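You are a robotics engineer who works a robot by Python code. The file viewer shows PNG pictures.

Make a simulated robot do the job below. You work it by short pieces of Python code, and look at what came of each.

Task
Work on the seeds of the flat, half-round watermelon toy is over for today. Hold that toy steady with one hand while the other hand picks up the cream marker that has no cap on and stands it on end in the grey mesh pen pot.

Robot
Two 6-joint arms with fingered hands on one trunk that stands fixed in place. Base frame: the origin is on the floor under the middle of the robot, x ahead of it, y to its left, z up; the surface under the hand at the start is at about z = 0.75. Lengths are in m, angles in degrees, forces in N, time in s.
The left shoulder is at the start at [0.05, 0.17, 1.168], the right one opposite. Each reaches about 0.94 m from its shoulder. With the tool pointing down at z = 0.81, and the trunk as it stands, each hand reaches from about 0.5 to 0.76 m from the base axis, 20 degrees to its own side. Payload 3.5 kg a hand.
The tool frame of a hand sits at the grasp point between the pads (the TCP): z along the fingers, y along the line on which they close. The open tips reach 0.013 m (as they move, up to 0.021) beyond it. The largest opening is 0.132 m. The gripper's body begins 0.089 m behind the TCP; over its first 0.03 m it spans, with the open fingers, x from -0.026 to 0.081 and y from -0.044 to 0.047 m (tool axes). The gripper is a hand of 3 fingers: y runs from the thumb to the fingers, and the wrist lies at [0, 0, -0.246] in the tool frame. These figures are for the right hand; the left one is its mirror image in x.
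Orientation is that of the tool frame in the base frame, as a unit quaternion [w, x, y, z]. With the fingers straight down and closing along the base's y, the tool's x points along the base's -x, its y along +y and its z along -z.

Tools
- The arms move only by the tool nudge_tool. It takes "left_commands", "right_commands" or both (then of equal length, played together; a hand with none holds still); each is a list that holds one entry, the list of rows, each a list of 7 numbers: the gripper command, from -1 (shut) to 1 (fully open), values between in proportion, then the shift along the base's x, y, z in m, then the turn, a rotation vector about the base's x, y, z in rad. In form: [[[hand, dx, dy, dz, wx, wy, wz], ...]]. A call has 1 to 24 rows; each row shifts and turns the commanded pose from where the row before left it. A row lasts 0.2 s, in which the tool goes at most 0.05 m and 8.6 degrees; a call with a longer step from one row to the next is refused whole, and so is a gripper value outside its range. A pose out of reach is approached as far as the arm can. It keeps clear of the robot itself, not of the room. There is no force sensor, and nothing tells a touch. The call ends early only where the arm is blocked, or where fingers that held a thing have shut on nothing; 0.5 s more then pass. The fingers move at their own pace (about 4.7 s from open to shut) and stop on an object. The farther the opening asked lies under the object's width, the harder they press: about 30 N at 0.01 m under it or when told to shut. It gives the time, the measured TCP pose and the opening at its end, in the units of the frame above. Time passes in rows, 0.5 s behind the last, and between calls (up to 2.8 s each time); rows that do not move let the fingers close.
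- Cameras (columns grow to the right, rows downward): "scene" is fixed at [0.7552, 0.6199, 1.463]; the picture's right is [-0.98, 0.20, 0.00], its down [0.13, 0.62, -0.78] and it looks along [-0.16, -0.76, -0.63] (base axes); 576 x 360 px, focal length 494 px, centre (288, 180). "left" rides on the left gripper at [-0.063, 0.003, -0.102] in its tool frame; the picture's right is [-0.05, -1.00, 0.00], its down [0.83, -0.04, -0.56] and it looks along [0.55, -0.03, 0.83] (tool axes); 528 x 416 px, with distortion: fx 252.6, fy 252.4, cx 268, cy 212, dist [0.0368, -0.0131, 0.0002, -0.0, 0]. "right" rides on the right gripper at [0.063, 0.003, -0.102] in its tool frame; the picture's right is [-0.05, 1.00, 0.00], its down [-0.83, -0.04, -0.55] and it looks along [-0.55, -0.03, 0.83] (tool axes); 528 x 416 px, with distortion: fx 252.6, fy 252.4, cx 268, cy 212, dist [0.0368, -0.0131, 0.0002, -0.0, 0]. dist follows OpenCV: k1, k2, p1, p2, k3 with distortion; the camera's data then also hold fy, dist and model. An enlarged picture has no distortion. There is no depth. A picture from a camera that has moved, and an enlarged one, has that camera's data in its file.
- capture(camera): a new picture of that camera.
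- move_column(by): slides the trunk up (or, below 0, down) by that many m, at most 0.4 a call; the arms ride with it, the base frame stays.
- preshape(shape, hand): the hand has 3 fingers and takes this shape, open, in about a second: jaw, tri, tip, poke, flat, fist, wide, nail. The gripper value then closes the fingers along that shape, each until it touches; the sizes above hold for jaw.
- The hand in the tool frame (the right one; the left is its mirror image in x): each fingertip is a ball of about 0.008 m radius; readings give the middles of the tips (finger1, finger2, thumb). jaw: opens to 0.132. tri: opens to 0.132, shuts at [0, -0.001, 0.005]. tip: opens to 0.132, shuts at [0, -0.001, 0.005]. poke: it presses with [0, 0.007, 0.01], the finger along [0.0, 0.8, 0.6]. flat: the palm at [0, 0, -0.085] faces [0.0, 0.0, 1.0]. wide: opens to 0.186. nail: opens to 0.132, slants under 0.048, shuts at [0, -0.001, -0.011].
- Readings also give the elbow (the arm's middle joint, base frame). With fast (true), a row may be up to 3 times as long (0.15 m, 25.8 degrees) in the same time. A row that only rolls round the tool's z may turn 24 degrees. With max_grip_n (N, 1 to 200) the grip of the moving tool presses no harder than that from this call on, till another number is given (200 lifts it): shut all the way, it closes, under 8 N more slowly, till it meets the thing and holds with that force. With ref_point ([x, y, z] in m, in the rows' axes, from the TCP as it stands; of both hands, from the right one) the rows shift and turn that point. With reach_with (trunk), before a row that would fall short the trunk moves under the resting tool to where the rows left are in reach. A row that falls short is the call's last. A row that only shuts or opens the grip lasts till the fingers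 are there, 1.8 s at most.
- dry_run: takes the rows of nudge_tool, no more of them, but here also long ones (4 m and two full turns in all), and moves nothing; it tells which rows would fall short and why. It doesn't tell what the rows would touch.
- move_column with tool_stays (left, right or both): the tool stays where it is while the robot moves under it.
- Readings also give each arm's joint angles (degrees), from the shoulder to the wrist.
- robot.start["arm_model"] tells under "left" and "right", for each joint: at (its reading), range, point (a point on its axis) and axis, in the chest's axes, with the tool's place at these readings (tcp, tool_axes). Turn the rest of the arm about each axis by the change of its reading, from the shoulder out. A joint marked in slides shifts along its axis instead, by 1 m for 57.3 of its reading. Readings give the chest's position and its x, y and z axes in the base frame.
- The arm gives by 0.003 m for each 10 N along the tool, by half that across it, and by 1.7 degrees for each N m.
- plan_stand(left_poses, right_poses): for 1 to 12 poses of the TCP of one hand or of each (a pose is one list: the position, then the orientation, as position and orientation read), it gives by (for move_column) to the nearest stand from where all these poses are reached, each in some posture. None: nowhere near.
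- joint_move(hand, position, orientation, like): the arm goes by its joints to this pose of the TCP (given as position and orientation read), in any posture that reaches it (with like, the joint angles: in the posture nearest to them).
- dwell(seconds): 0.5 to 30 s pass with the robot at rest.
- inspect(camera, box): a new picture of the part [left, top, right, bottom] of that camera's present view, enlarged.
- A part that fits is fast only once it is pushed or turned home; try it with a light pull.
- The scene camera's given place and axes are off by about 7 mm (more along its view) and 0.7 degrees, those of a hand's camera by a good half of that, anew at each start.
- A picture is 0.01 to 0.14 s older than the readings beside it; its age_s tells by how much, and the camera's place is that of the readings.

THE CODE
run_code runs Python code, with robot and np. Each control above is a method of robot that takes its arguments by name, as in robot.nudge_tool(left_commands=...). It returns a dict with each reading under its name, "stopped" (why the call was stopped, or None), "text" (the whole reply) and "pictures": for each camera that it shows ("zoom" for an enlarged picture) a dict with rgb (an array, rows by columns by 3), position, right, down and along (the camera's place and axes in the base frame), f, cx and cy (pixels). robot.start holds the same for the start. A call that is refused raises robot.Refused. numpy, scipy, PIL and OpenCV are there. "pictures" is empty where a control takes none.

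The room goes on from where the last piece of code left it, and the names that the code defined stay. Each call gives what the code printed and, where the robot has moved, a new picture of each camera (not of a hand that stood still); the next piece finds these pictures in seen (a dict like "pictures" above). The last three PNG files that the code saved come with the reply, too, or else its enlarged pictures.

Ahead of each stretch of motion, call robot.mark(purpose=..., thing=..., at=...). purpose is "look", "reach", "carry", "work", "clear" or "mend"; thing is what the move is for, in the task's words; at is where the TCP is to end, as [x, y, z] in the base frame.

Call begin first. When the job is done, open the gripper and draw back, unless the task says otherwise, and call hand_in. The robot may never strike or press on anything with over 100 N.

Request:
begin()

```text
The code runs in /workdir/runs/start0.
clock: 0.0
left_position: [0.5225, 0.2731, 1.1409]
left_orientation: [0.001, -0.001, 1.0, 0.0]
left_opening: 0.1318
left_shape: jaw
left_fingertips: [[-0.012, 0.0739, 0.005], [0.0123, 0.0739, 0.0051], [-0.0003, -0.0743, 0.0037]]
left_joint angles: [12.3, 114.5, 0.0, 6.3, 0.0, -114.4, 77.8]
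left_elbow: [0.4336, 0.2537, 1.3454]
right_position: [0.5297, -0.2117, 1.1027]
right_orientation: [0.0, 0.0, 1.0, 0.0]
right_opening: 0.1319
right_shape: jaw
right_fingertips: [[0.0116, 0.0742, 0.0049], [-0.0115, 0.0738, 0.0055], [0.0003, -0.0747, 0.0037]]
right_joint angles: [4.9, 110.7, 0.0, 5.4, 0.0, -110.7, -94.9]
right_elbow: [0.4381, -0.201, 1.3146]
trunk travel left (down, up): [-0.653, 0.057]
chest position: [0.002, -0.0001, 1.1685]
chest axes: [[1.0, -0.0002, -0.0009], [0.0002, 1.0, -0.0001], [0.0009, 0.0001, 1.0]]
at 0 s; pictures: scene, right, left
```

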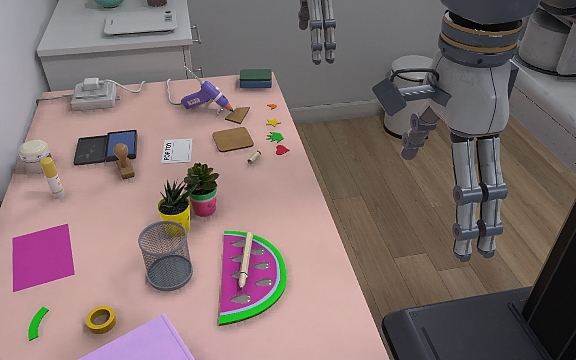

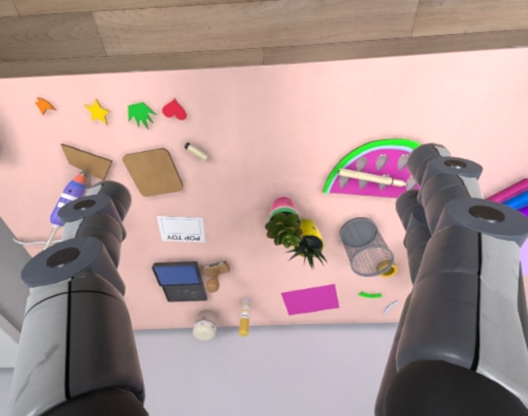

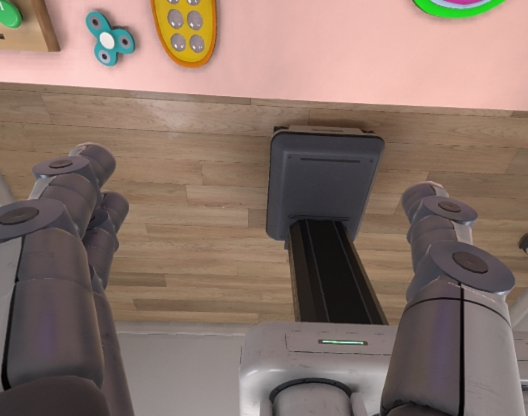

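```python
import numpy as np, json
from PIL import Image
s=robot.start
print({k:v for k,v in s.items() if k not in('pictures','text')})
for k,p in s['pictures'].items():
    print(k,{a:b for a,b in p.items() if a!='rgb'})
    Image.fromarray(p['rgb']).save(f'start_{k}.bmp')
z1=robot.inspect(camera='scene',box=[130,200,310,335])
z2=robot.inspect(camera='right',box=[305,120,435,222])
z3=robot.inspect(camera='scene',box=[200,110,310,190])
for z in (z1,z2,z3):
    print({a:b for a,b in z['pictures']['zoom'].items() if a!='rgb'}, z['pictures']['zoom']['rgb'].shape)
```

```text
{'stopped': None, 'clock': 0.0, 'left_position': [0.5225, 0.2731, 1.1409], 'left_orientation': [0.001, -0.001, 1.0, 0.0], 'left_opening': 0.1318, 'left_shape': 'jaw', 'left_fingertips': [[-0.012, 0.0739, 0.005], [0.0123, 0.0739, 0.0051], [-0.0003, -0.0743, 0.0037]], 'left_joint angles': [12.3, 114.5, 0.0, 6.3, 0.0, -114.4, 77.8], 'left_elbow': [0.4336, 0.2537, 1.3454], 'right_position': [0.5297, -0.2117, 1.1027], 'right_orientation': [0.0, 0.0, 1.0, 0.0], 'right_opening': 0.1319, 'right_shape': 'jaw', 'right_fingertips': [[0.0116, 0.0742, 0.0049], [-0.0115, 0.0738, 0.0055], [0.0003, -0.0747, 0.0037]], 'right_joint angles': [4.9, 110.7, 0.0, 5.4, 0.0, -110.7, -94.9], 'right_elbow': [0.4381, -0.201, 1.3146], 'trunk travel left (down, up)': [-0.653, 0.057], 'chest position': [0.002, -0.0001, 1.1685], 'chest axes': [[1.0, -0.0002, -0.0009], [0.0002, 1.0, -0.0001], [0.0009, 0.0001, 1.0]], 'arm_model': {'left': {'at': [12.26, 114.49, 0.0, 6.27, 0.04, -114.45, 77.82], 'range': [[-107.0, 107.0], [38.0, 138.0], [0.0, 0.0], [0.0, 16.0], [-164.0, 164.0], [-115.0, 115.0], [-172.0, 172.0]], 'point': [[0.0491, 0.1699, -0.1292], [0.049, 0.1699, 0.0008], [0.3157, 0.2279, 0.1254], [0.4307, 0.2529, 0.1791], [0.4307, 0.2529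, 0.1791], [0.5196, 0.2722, 0.2207], [0.5197, 0.2722, 0.1557]], 'axis': [[-0.0009, -0.0001, 1.0], [0.2124, -0.9772, 0.0001], [0.0, 0.0, 0.0], [0.8889, 0.1933, 0.4152], [-0.8889, -0.1933, -0.4152], [0.2121, -0.9772, 0.0007], [-0.0017, 0.0004, 1.0]], 'slides': [False, False, False, True, False, False, False], 'tcp': [0.5201, 0.2721, -0.0257], 'tool_axes': [[-1.0, -0.0011, -0.0017], [-0.0011, 1.0, -0.0004], [0.0017, -0.0004, -1.0]]}, 'right': {'at': [4.94, 110.67, 0.0, 5.39, 0.0, -110.67, -94.93], 'range': [[-107.0, 107.0], [38.0, 138.0], [0.0, 0.0], [0.0, 16.0], [-164.0, 164.0], [-115.0, 115.0], [-172.0, 172.0]], 'point': [[0.0491, -0.1701, -0.1292], [0.049, -0.1701, 0.0008], [0.3285, -0.1943, 0.1069], [0.4348, -0.2035, 0.1473], [0.4348, -0.2035, 0.1473], [0.5279, -0.2116, 0.1827], [0.528, -0.2116, 0.1177]], 'axis': [[0.0009, 0.0001, -1.0], [-0.0862, -0.9963, -0.0002], [0.0, 0.0, 0.0], [0.9318, -0.0807, 0.3539], [0.9318, -0.0807, 0.3539], [-0.0862, -0.9963, -0.0001], [0.0009, 0.0, -1.0]], 'slides': [False, False, False, True, False, False, False], 'tcp': [0.5282, -0.2115, -0.0637], 'tool_axes': [[-1.0, 0.0003, -0.0009], [0.0003, 1.0, 0.0], [0.0009, 0.0, -1.0]]}}}
scene {'position': array([0.7552, 0.6199, 1.463 ]), 'right': array([-0.9793,  0.2023,  0.    ]), 'down': array([ 0.1273,  0.6163, -0.7771]), 'along': array([-0.1572, -0.7611, -0.6293]), 'f': 494.5, 'cx': 288.0, 'cy': 180.0, 'age_s': 0.096}
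right {'position': array([ 0.4684, -0.2081,  1.2031]), 'right': array([0.0527, 0.9986, 0.0015]), 'down': array([ 0.8294, -0.0446,  0.557 ]), 'along': array([ 0.5563, -0.028 , -0.8305]), 'f': 252.6, 'cx': 268.0, 'cy': 212.0, 'fy': 252.4, 'dist': array([ 0.0368, -0.0131,  0.0002, -0.    ,  0.    ]), 'model': 'radial', 'age_s': 0.039}
left {'position': array([0.5851, 0.2757, 1.242 ]), 'right': array([ 0.0538, -0.9986,  0.0011]), 'down': array([-0.8307, -0.0441,  0.5548]), 'along': array([-0.554 , -0.0307, -0.832 ]), 'f': 252.6, 'cx': 268.0, 'cy': 212.0, 'fy': 252.4, 'dist': array([ 0.0368, -0.0131,  0.0002, -0.    ,  0.    ]), 'model': 'radial', 'age_s': 0.027}
{'position': array([0.7552, 0.6199, 1.463 ]), 'right': array([-0.9793,  0.2023,  0.    ]), 'down': array([ 0.1273,  0.6163, -0.7771]), 'along': array([-0.1572, -0.7611, -0.6293]), 'f': 1318.8, 'cx': 469.3, 'cy': -53.3, 'age_s': 0.096} (360, 576, 3)
{'position': array([ 0.4684, -0.2081,  1.2031]), 'right': array([0.0527, 0.9986, 0.0015]), 'down': array([ 0.8294, -0.0446,  0.557 ]), 'along': array([ 0.5563, -0.028 , -0.8305]), 'f': 1040.1, 'cx': -151.3, 'cy': 377.3, 'age_s': 0.039} (419, 528, 3)
{'position': array([0.7552, 0.6199, 1.463 ]), 'right': array([-0.9793,  0.2023,  0.    ]), 'down': array([ 0.1273,  0.6163, -0.7771]), 'along': array([-0.1572, -0.7611, -0.6293]), 'f': 2225.5, 'cx': 436.5, 'cy': 315.0, 'age_s': 0.096} (360, 576, 3)
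at 0 s; pictures: 002_zoom.png, 003_zoom.png, 004_zoom.png
```

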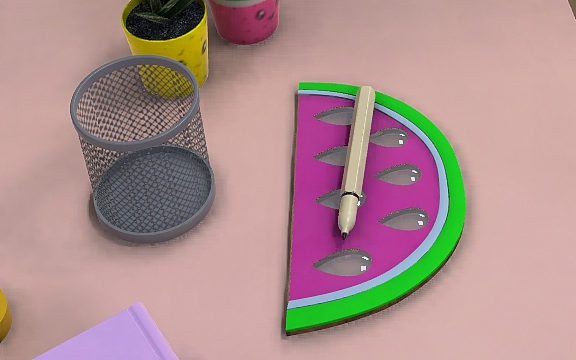

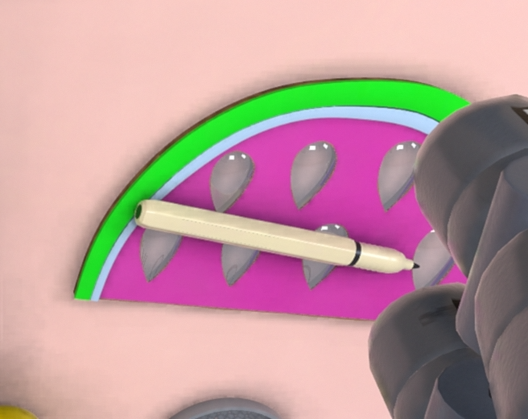

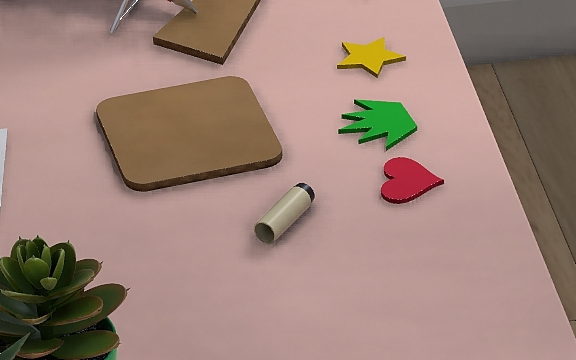

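```python
Z={}
Z['a']=robot.inspect(camera='scene',box=[195,222,303,330])['pictures']['zoom']
Z['b']=robot.inspect(camera='scene',box=[120,213,216,297])['pictures']['zoom']
Z['c']=robot.inspect(camera='right',box=[322,205,412,285])['pictures']['zoom']
Z['d']=robot.inspect(camera='scene',box=[200,228,296,292])['pictures']['zoom']
Z['e']=robot.inspect(camera='right',box=[328,145,418,215])['pictures']['zoom']
Z['f']=robot.inspect(camera='left',box=[400,0,520,90])['pictures']['zoom']
for k,z in Z.items():
    print(k,z['f'],z['cx'],z['cy'],z['rgb'].shape)
def big(z,name,sc=2):
    im=Image.fromarray(z['rgb']); im=im.resize((im.width*sc,im.height*sc),Image.BICUBIC); im.save(name)
big(Z['a'],'a.png');big(Z['b'],'b.png');big(Z['c'],'c.png')
```

```text
a 1648.5 418.0 -140.0 (360, 576, 3)
b 2119.5 802.3 -141.4 (360, 576, 3)
c 1326.1 -251.3 36.7 (419, 528, 3)
d 2781.8 513.0 -270.0 (360, 576, 3)
e 1504.2 -355.8 399.0 (419, 528, 3)
f 1141.1 -583.1 946.7 (419, 528, 3)
at 0 s; pictures: a.png, b.png, c.png
```

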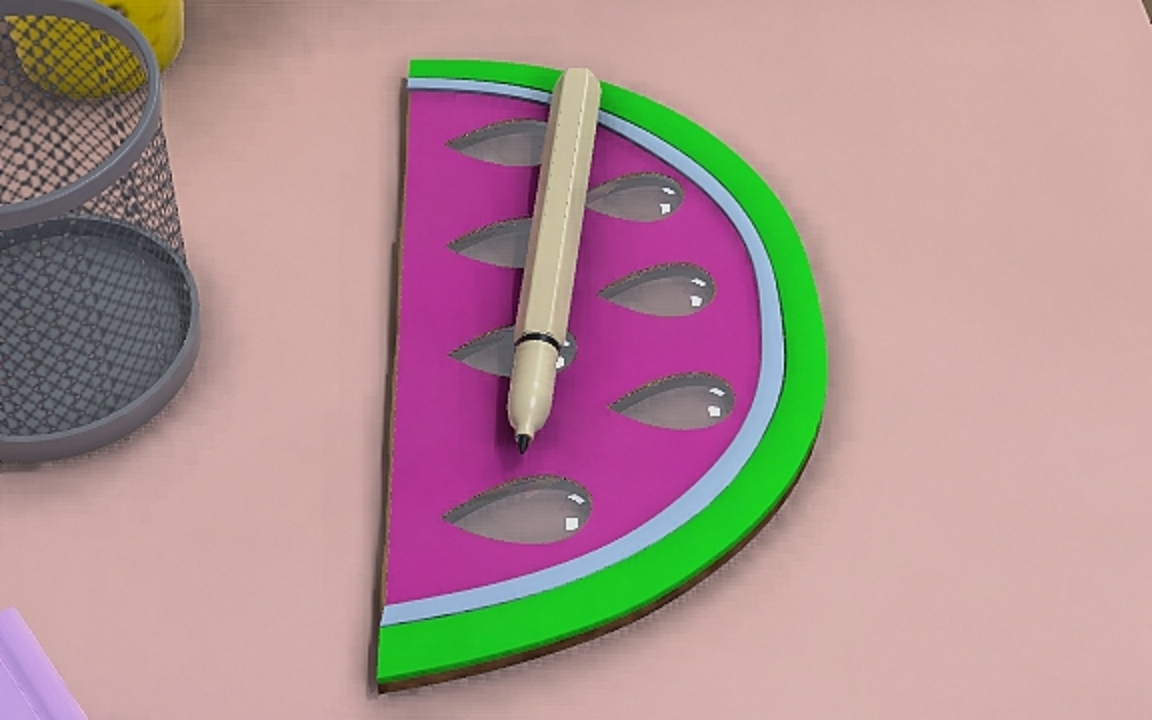

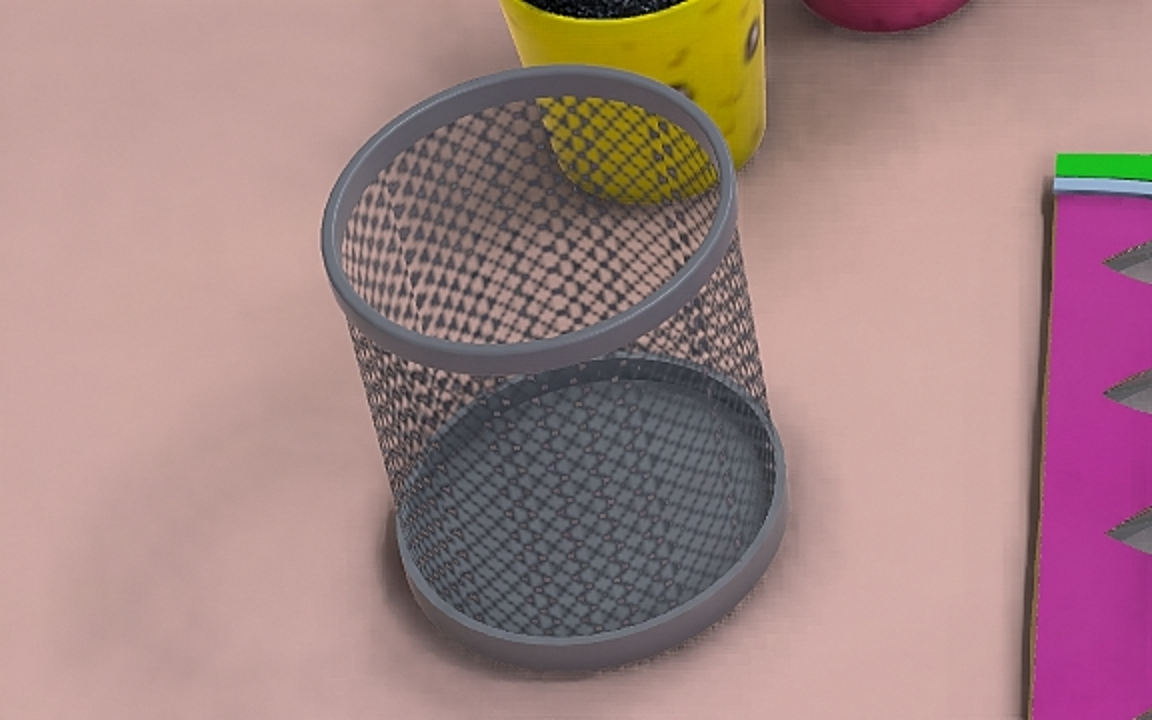

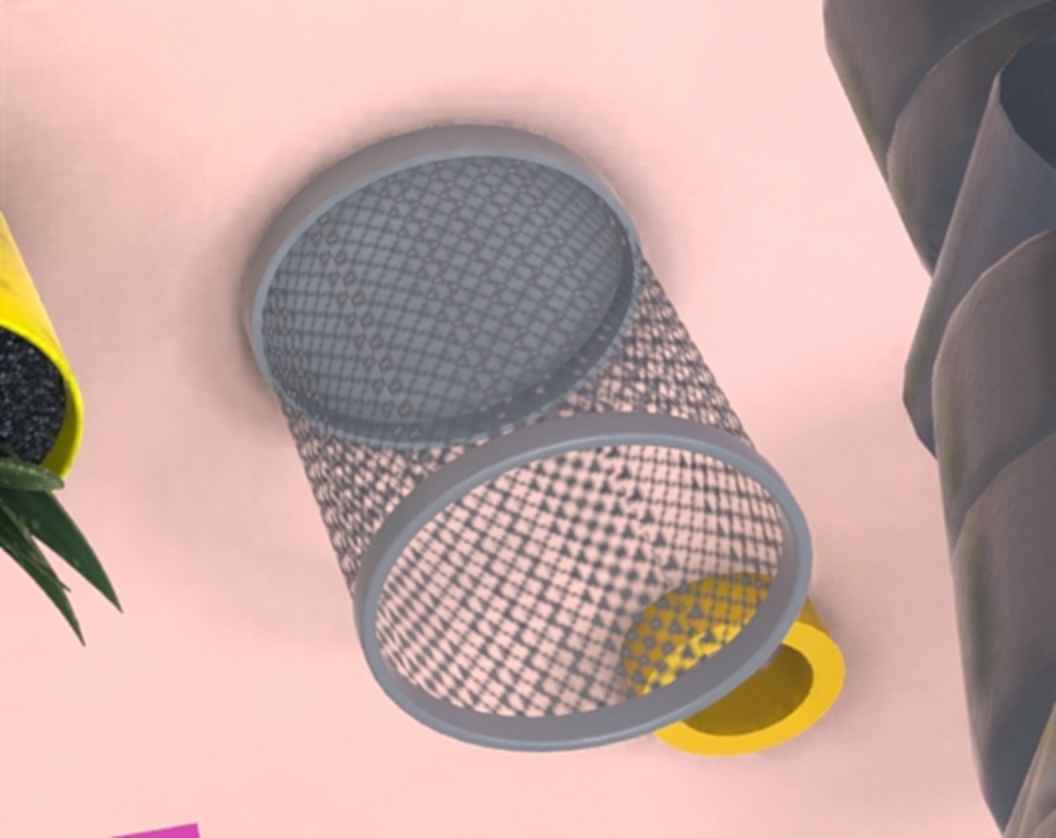

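```python
big(Z['d'],'d.png');big(Z['e'],'e.png');big(Z['f'],'f.png')
```

```text
at 0 s; pictures: d.png, e.png, f.png
```

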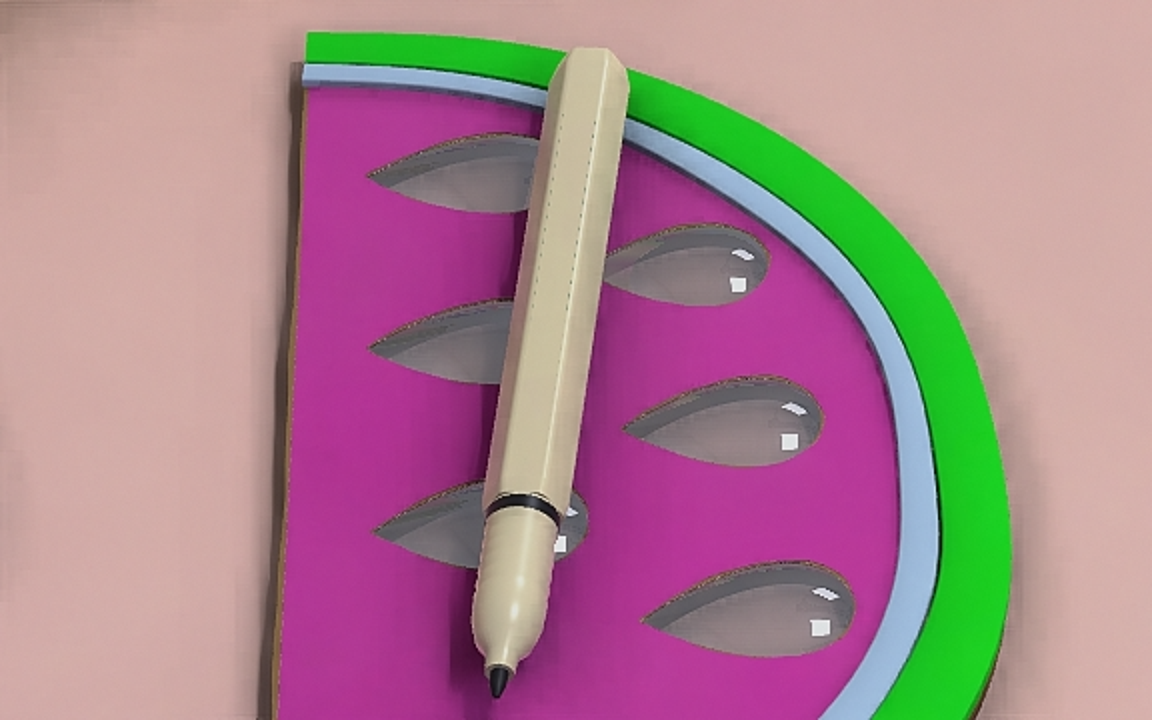

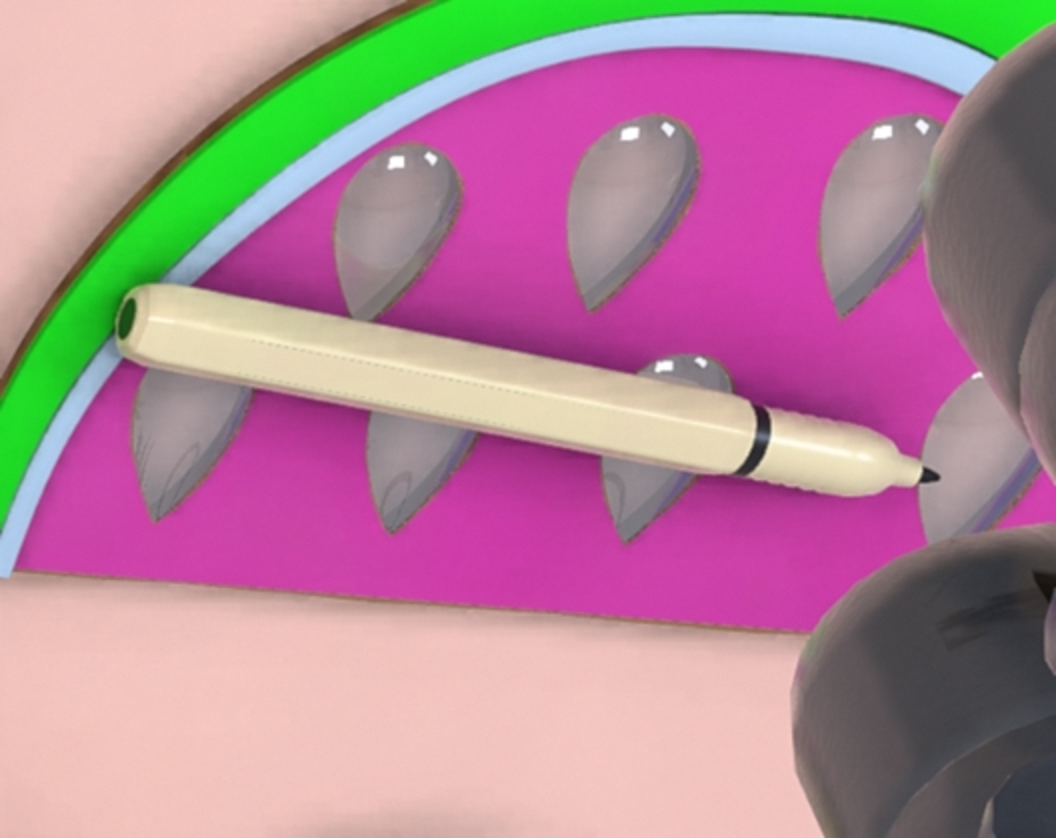

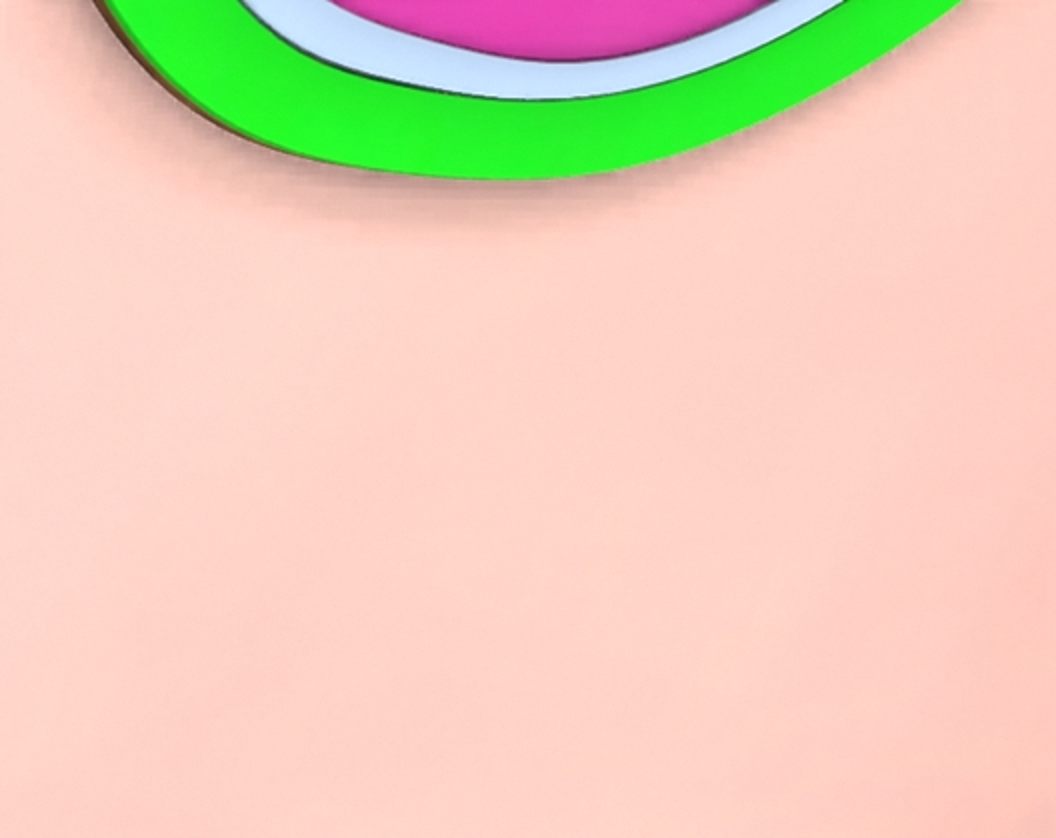

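```python
import cv2
from scipy.spatial.transform import Rotation as R
def ray(p,u,v,sc=1):
    if sc!=1:
        u=(u+0.5)/sc-0.5; v=(v+0.5)/sc-0.5
    if 'dist' in p:
        K=np.array([[p['f'],0,p['cx']],[0,p['fy'],p['cy']],[0,0,1]])
        x,y=cv2.undistortPoints(np.array([[[u,v]]],float),K,np.array(p['dist']))[0,0]
    else:
        x=(u-p['cx'])/p['f']; y=(v-p['cy'])/p['f']
    d=np.array(p['along'])+x*np.array(p['right'])+y*np.array(p['down'])
    return np.array(p['position']),d/np.linalg.norm(d)
def onz(p,u,v,z,sc=1):
    o,d=ray(p,u,v,sc); return o+d*(z-o[2])/d[2]
def tri(*rs):
    A=np.zeros((3,3));b=np.zeros(3)
    for o,d in rs:
        M=np.eye(3)-np.outer(d,d);A+=M;b+=M@o
    X=np.linalg.solve(A,b)
    return X,[float(np.linalg.norm(np.cross(X-o,d))) for o,d in rs]
def proj(p,X,sc=1):
    X=np.atleast_2d(X)-p['position']
    c=np.stack([X@p['right'],X@p['down'],X@p['along']],1)
    if 'dist' in p:
        K=np.array([[p['f'],0,p['cx']],[0,p['fy'],p['cy']],[0,0,1]])
        uv=cv2.projectPoints(c,np.zeros(3),np.zeros(3),K,np.array(p['dist']))[0][:,0]
    else:
        uv=c[:,:2]/c[:,2:]*p['f']+[p['cx'],p['cy']]
    return (uv+0.5)*sc-0.5
np.set_printoptions(precision=4,suppress=True)
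pairs={'nib':((498,698),(940,477)),'s1':((367,176),(157,522)),'s2':((368,349),(390,535)),'s3':((373,533),(625,545)),'s5':((622,429),(589,313)),'s6':((640,622),(841,318)),'ring':((524,510),(752,440))}
for k,(a,b) in pairs.items():
    print(k,*tri(ray(Z['d'],*a,2),ray(Z['e'],*b,2)))
zr=z2['pictures']['zoom']
print('corner',*tri(ray(Z['d'],308,32,2),ray(zr,75,298)))
print('rim',*tri(ray(Z['b'],529,208,2),ray(Z['c'],586,591,2)))
print('base',*tri(ray(Z['b'],590,498,2),ray(Z['c'],447,298,2)))
for n,uv in {'corner+y':(378,683),'corner-y':(410,60),'mid':(828,360),'r1':(700,567),'r2':(560,640),'seed4tip':(442,518),'seed4butt':(593,505)}.items():
    print(n,onz(Z['a'],*uv,0.758,2))
print('butt',onz(Z['e'],127,320,0.767,2),onz(Z['d'],590,65,0.767,2))
```

```text
nib [0.721  0.055  0.7563] [0.0029746418503168483, 0.002974641850316652]
s1 [ 0.7284 -0.0719  0.746 ] [0.002962582402118002, 0.002962582402117695]
s2 [ 0.7329 -0.0313  0.7462] [0.002835977168279857, 0.0028359771682798392]
s3 [0.7366 0.0094 0.7468] [0.0027614072611910974, 0.002761407261191154]
s5 [ 0.6927 -0.0049  0.7463] [0.003095456004793417, 0.003095456004793344]
s6 [0.6957 0.0367 0.7467] [0.0032219704921748384, 0.0032219704921748406]
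ring [0.7115 0.0205 0.759 ] [0.0035928890247904394, 0.0035928890247904416]
corner [ 0.735  -0.1084  0.7473] [0.0029162177527174123, 0.002916217752717396]
rim [ 0.845  -0.0203  0.8392] [0.0027251747297270083, 0.002725174729726877]
base [ 0.8456 -0.0203  0.7498] [0.00310979220998721, 0.0031097922099873588]
corner+y [0.7685 0.1182 0.758 ]
corner-y [ 0.7379 -0.0995  0.758 ]
mid [0.6377 0.0396 0.758 ]
r1 [0.6838 0.1    0.758 ]
r2 [0.7222 0.1148 0.758 ]
seed4tip [0.7472 0.0711 0.758 ]
seed4butt [0.7079 0.0749 0.758 ]
butt [ 0.6768 -0.086   0.767 ] [ 0.6903 -0.0725  0.767 ]
at 0 s; pictures: none, as the robot has not moved
```

```python
Z['g']=robot.inspect(camera='scene',box=[350,0,576,280])['pictures']['zoom']
Z['h']=robot.inspect(camera='scene',box=[270,0,366,70])['pictures']['zoom']
Z['i']=robot.inspect(camera='scene',box=[430,205,526,270])['pictures']['zoom']
Z['j']=robot.inspect(camera='scene',box=[365,105,461,170])['pictures']['zoom']
Z['k']=robot.inspect(camera='right',box=[250,185,345,275])['pictures']['zoom']
Z['l']=robot.inspect(camera='scene',box=[140,155,236,240])['pictures']['zoom']
Z['m']=robot.inspect(camera='right',box=[75,80,195,170])['pictures']['zoom']
Z['n']=robot.inspect(camera='right',box=[270,255,390,345])['pictures']['zoom']
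Z['o']=robot.inspect(camera='scene',box=[0,215,130,345])['pictures']['zoom']
Z['p']=robot.inspect(camera='right',box=[135,190,225,265])['pictures']['zoom']
Z['q']=robot.inspect(camera='scene',box=[130,120,226,180])['pictures']['zoom']
Z['r']=z3['pictures']['zoom']; Z['s']=zr
big(Z['g'],'a.png');big(Z['h'],'b.png');big(Z['i'],'c.png')
```

```text
at 0 s; pictures: a.png, b.png, c.png
```

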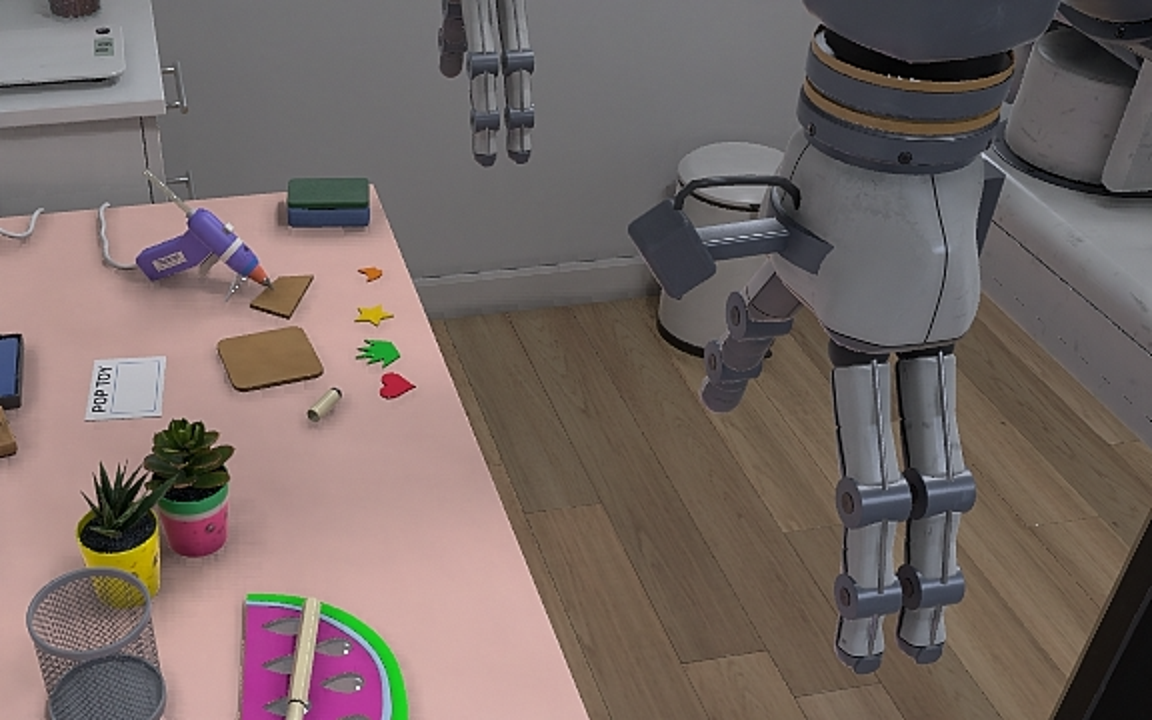

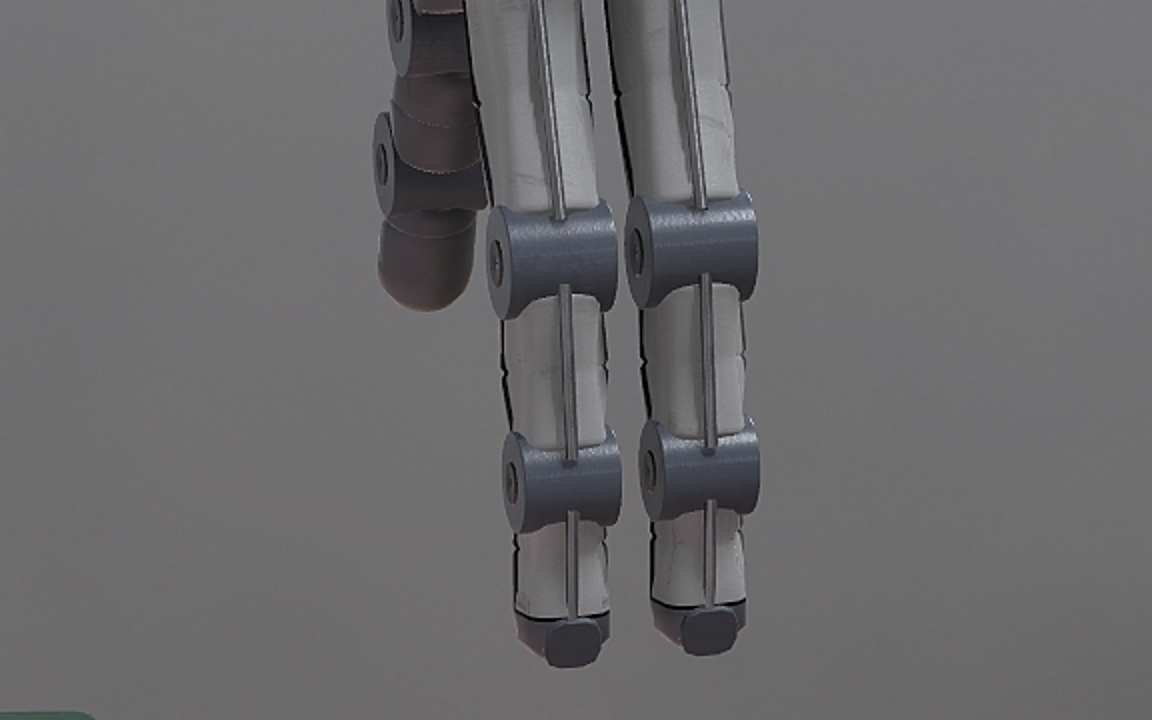

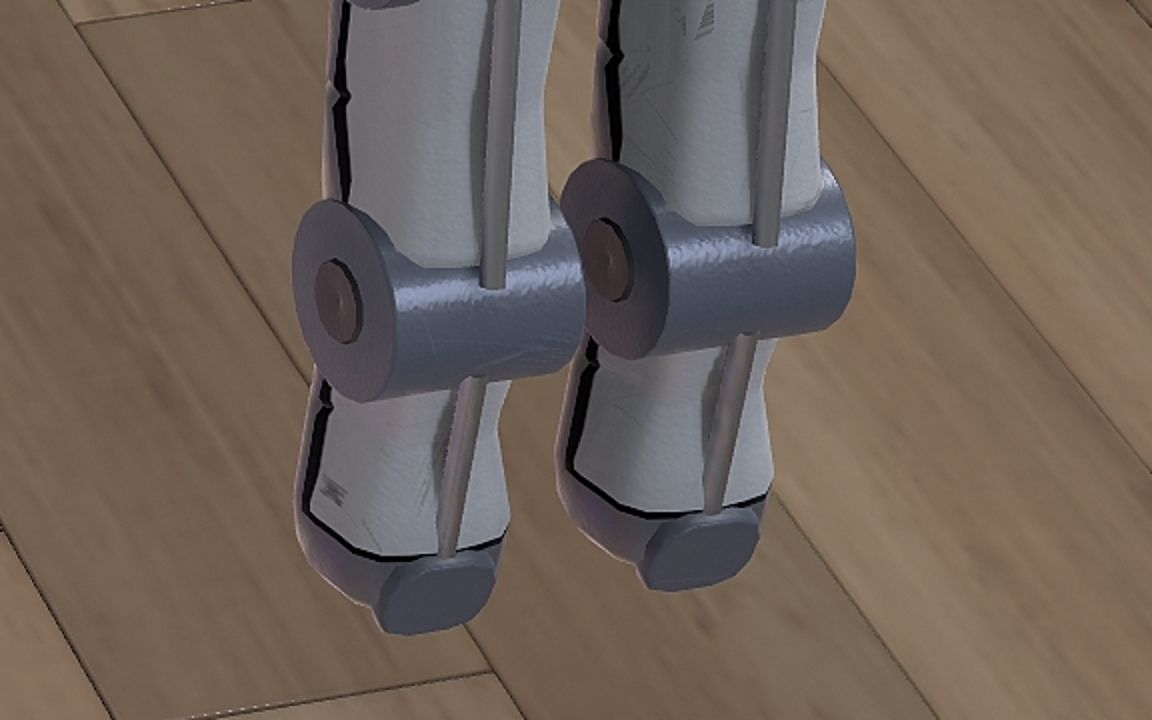

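```python
big(Z['j'],'a.png');big(Z['k'],'b.png');big(Z['l'],'c.png')
```

```text
at 0 s; pictures: a.png, b.png, c.png
```

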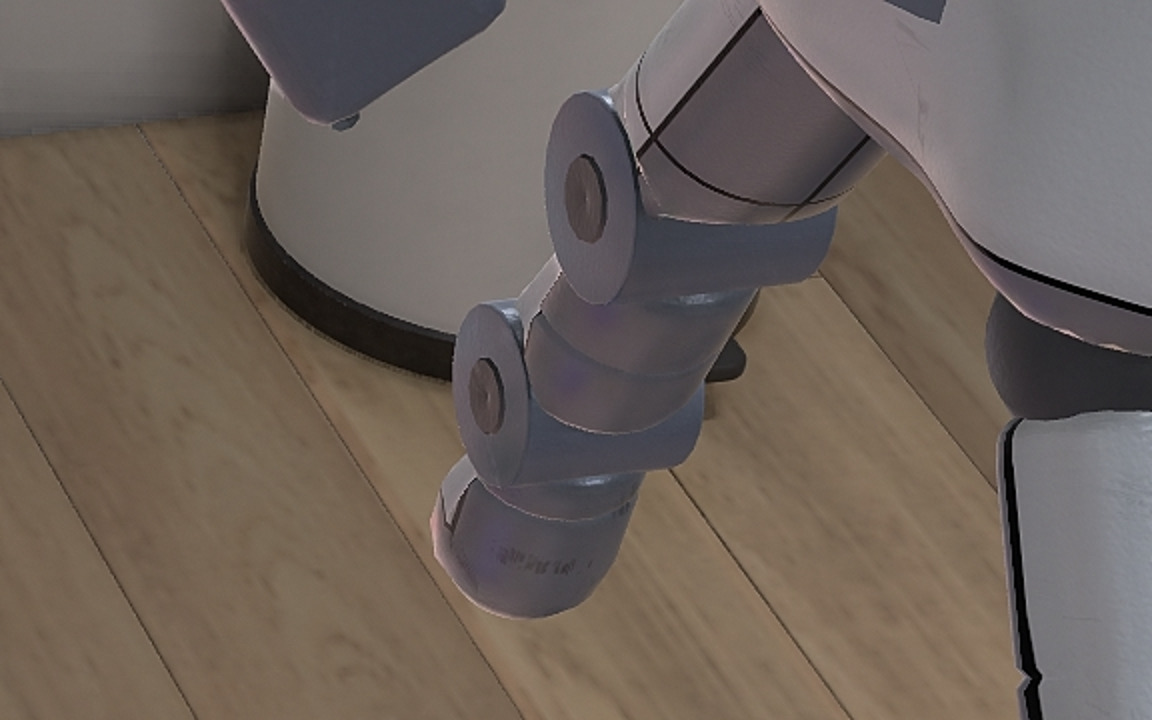

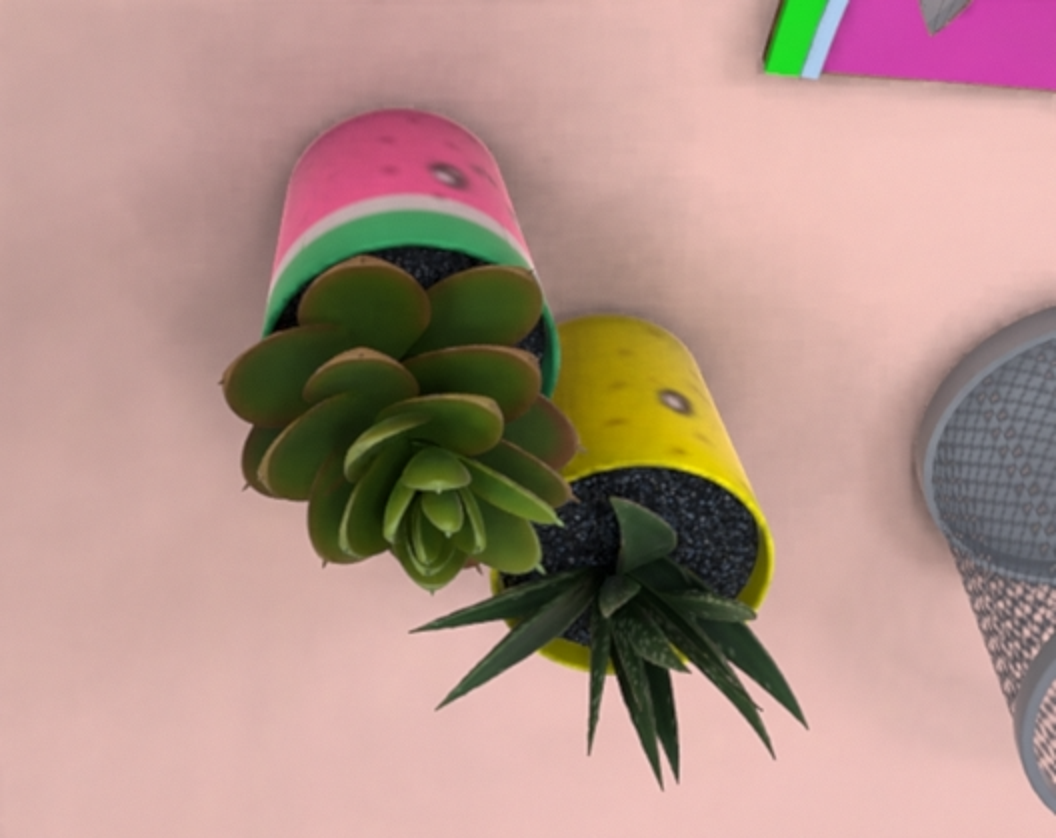

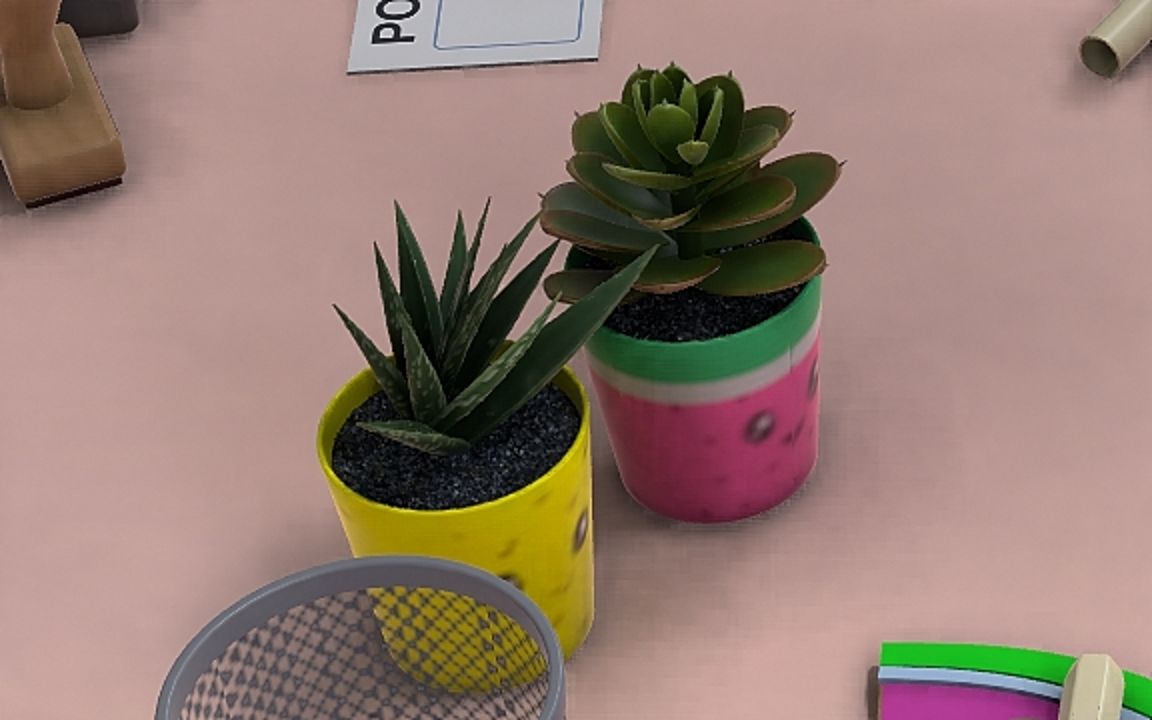

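```python
big(Z['n'],'a.png');big(Z['o'],'b.png');big(Z['m'],'c.png')
```

```text
at 0 s; pictures: a.png, b.png, c.png
```

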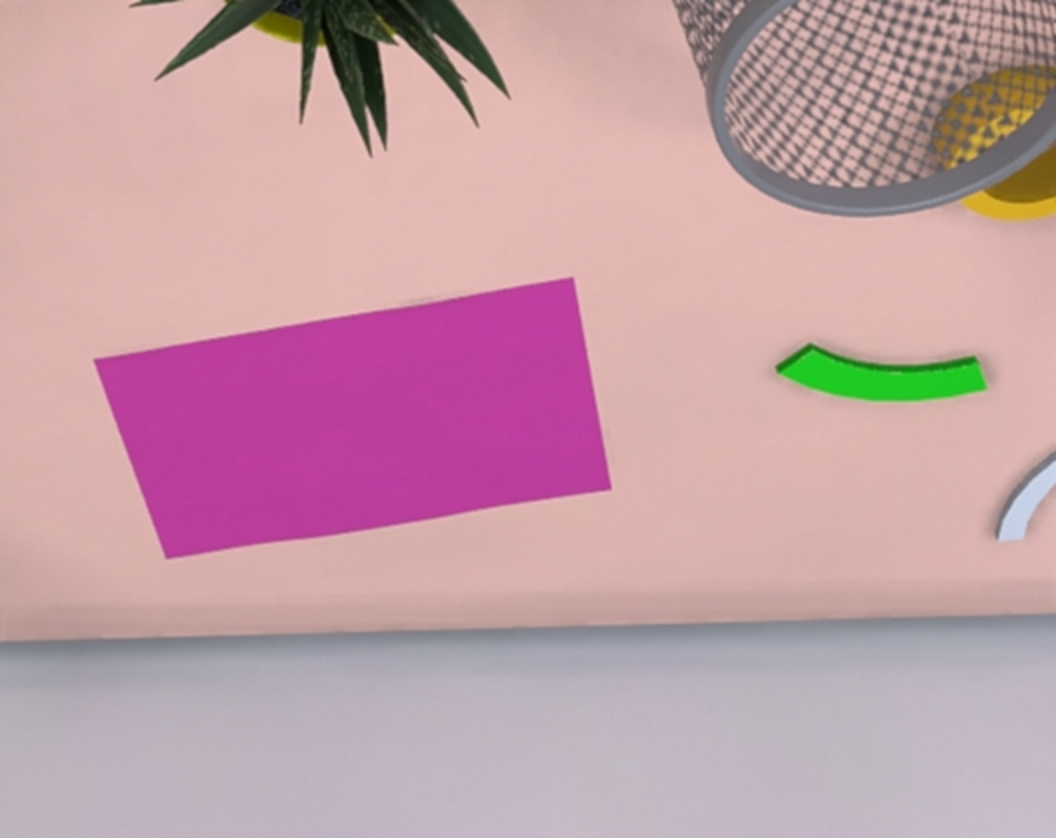

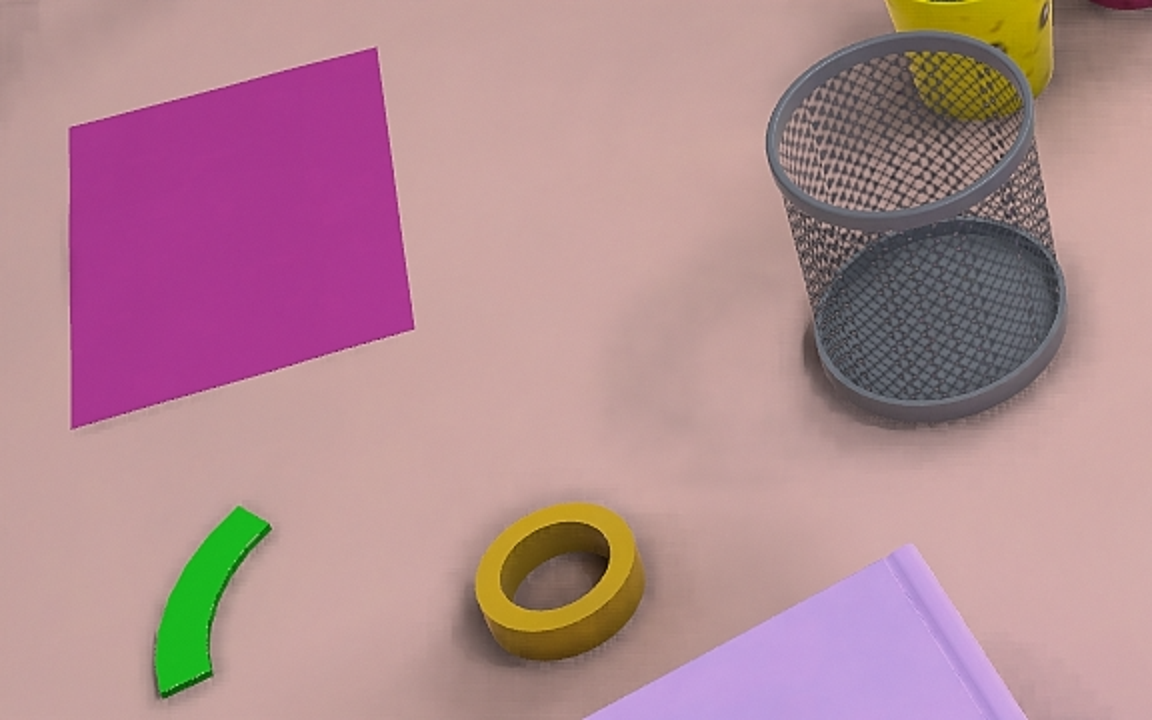

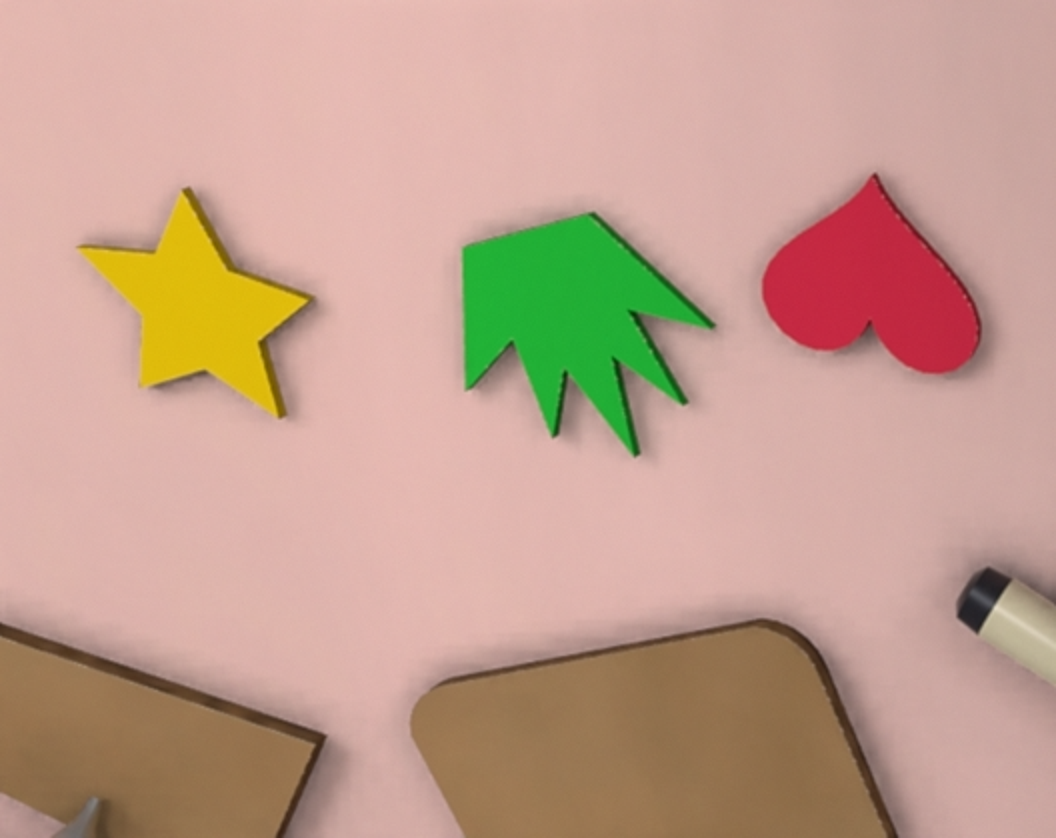

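```python
big(Z['p'],'a.png');big(Z['q'],'b.png');big(Z['r'],'c.png')
```

```text
at 0 s; pictures: a.png, b.png, c.png
```

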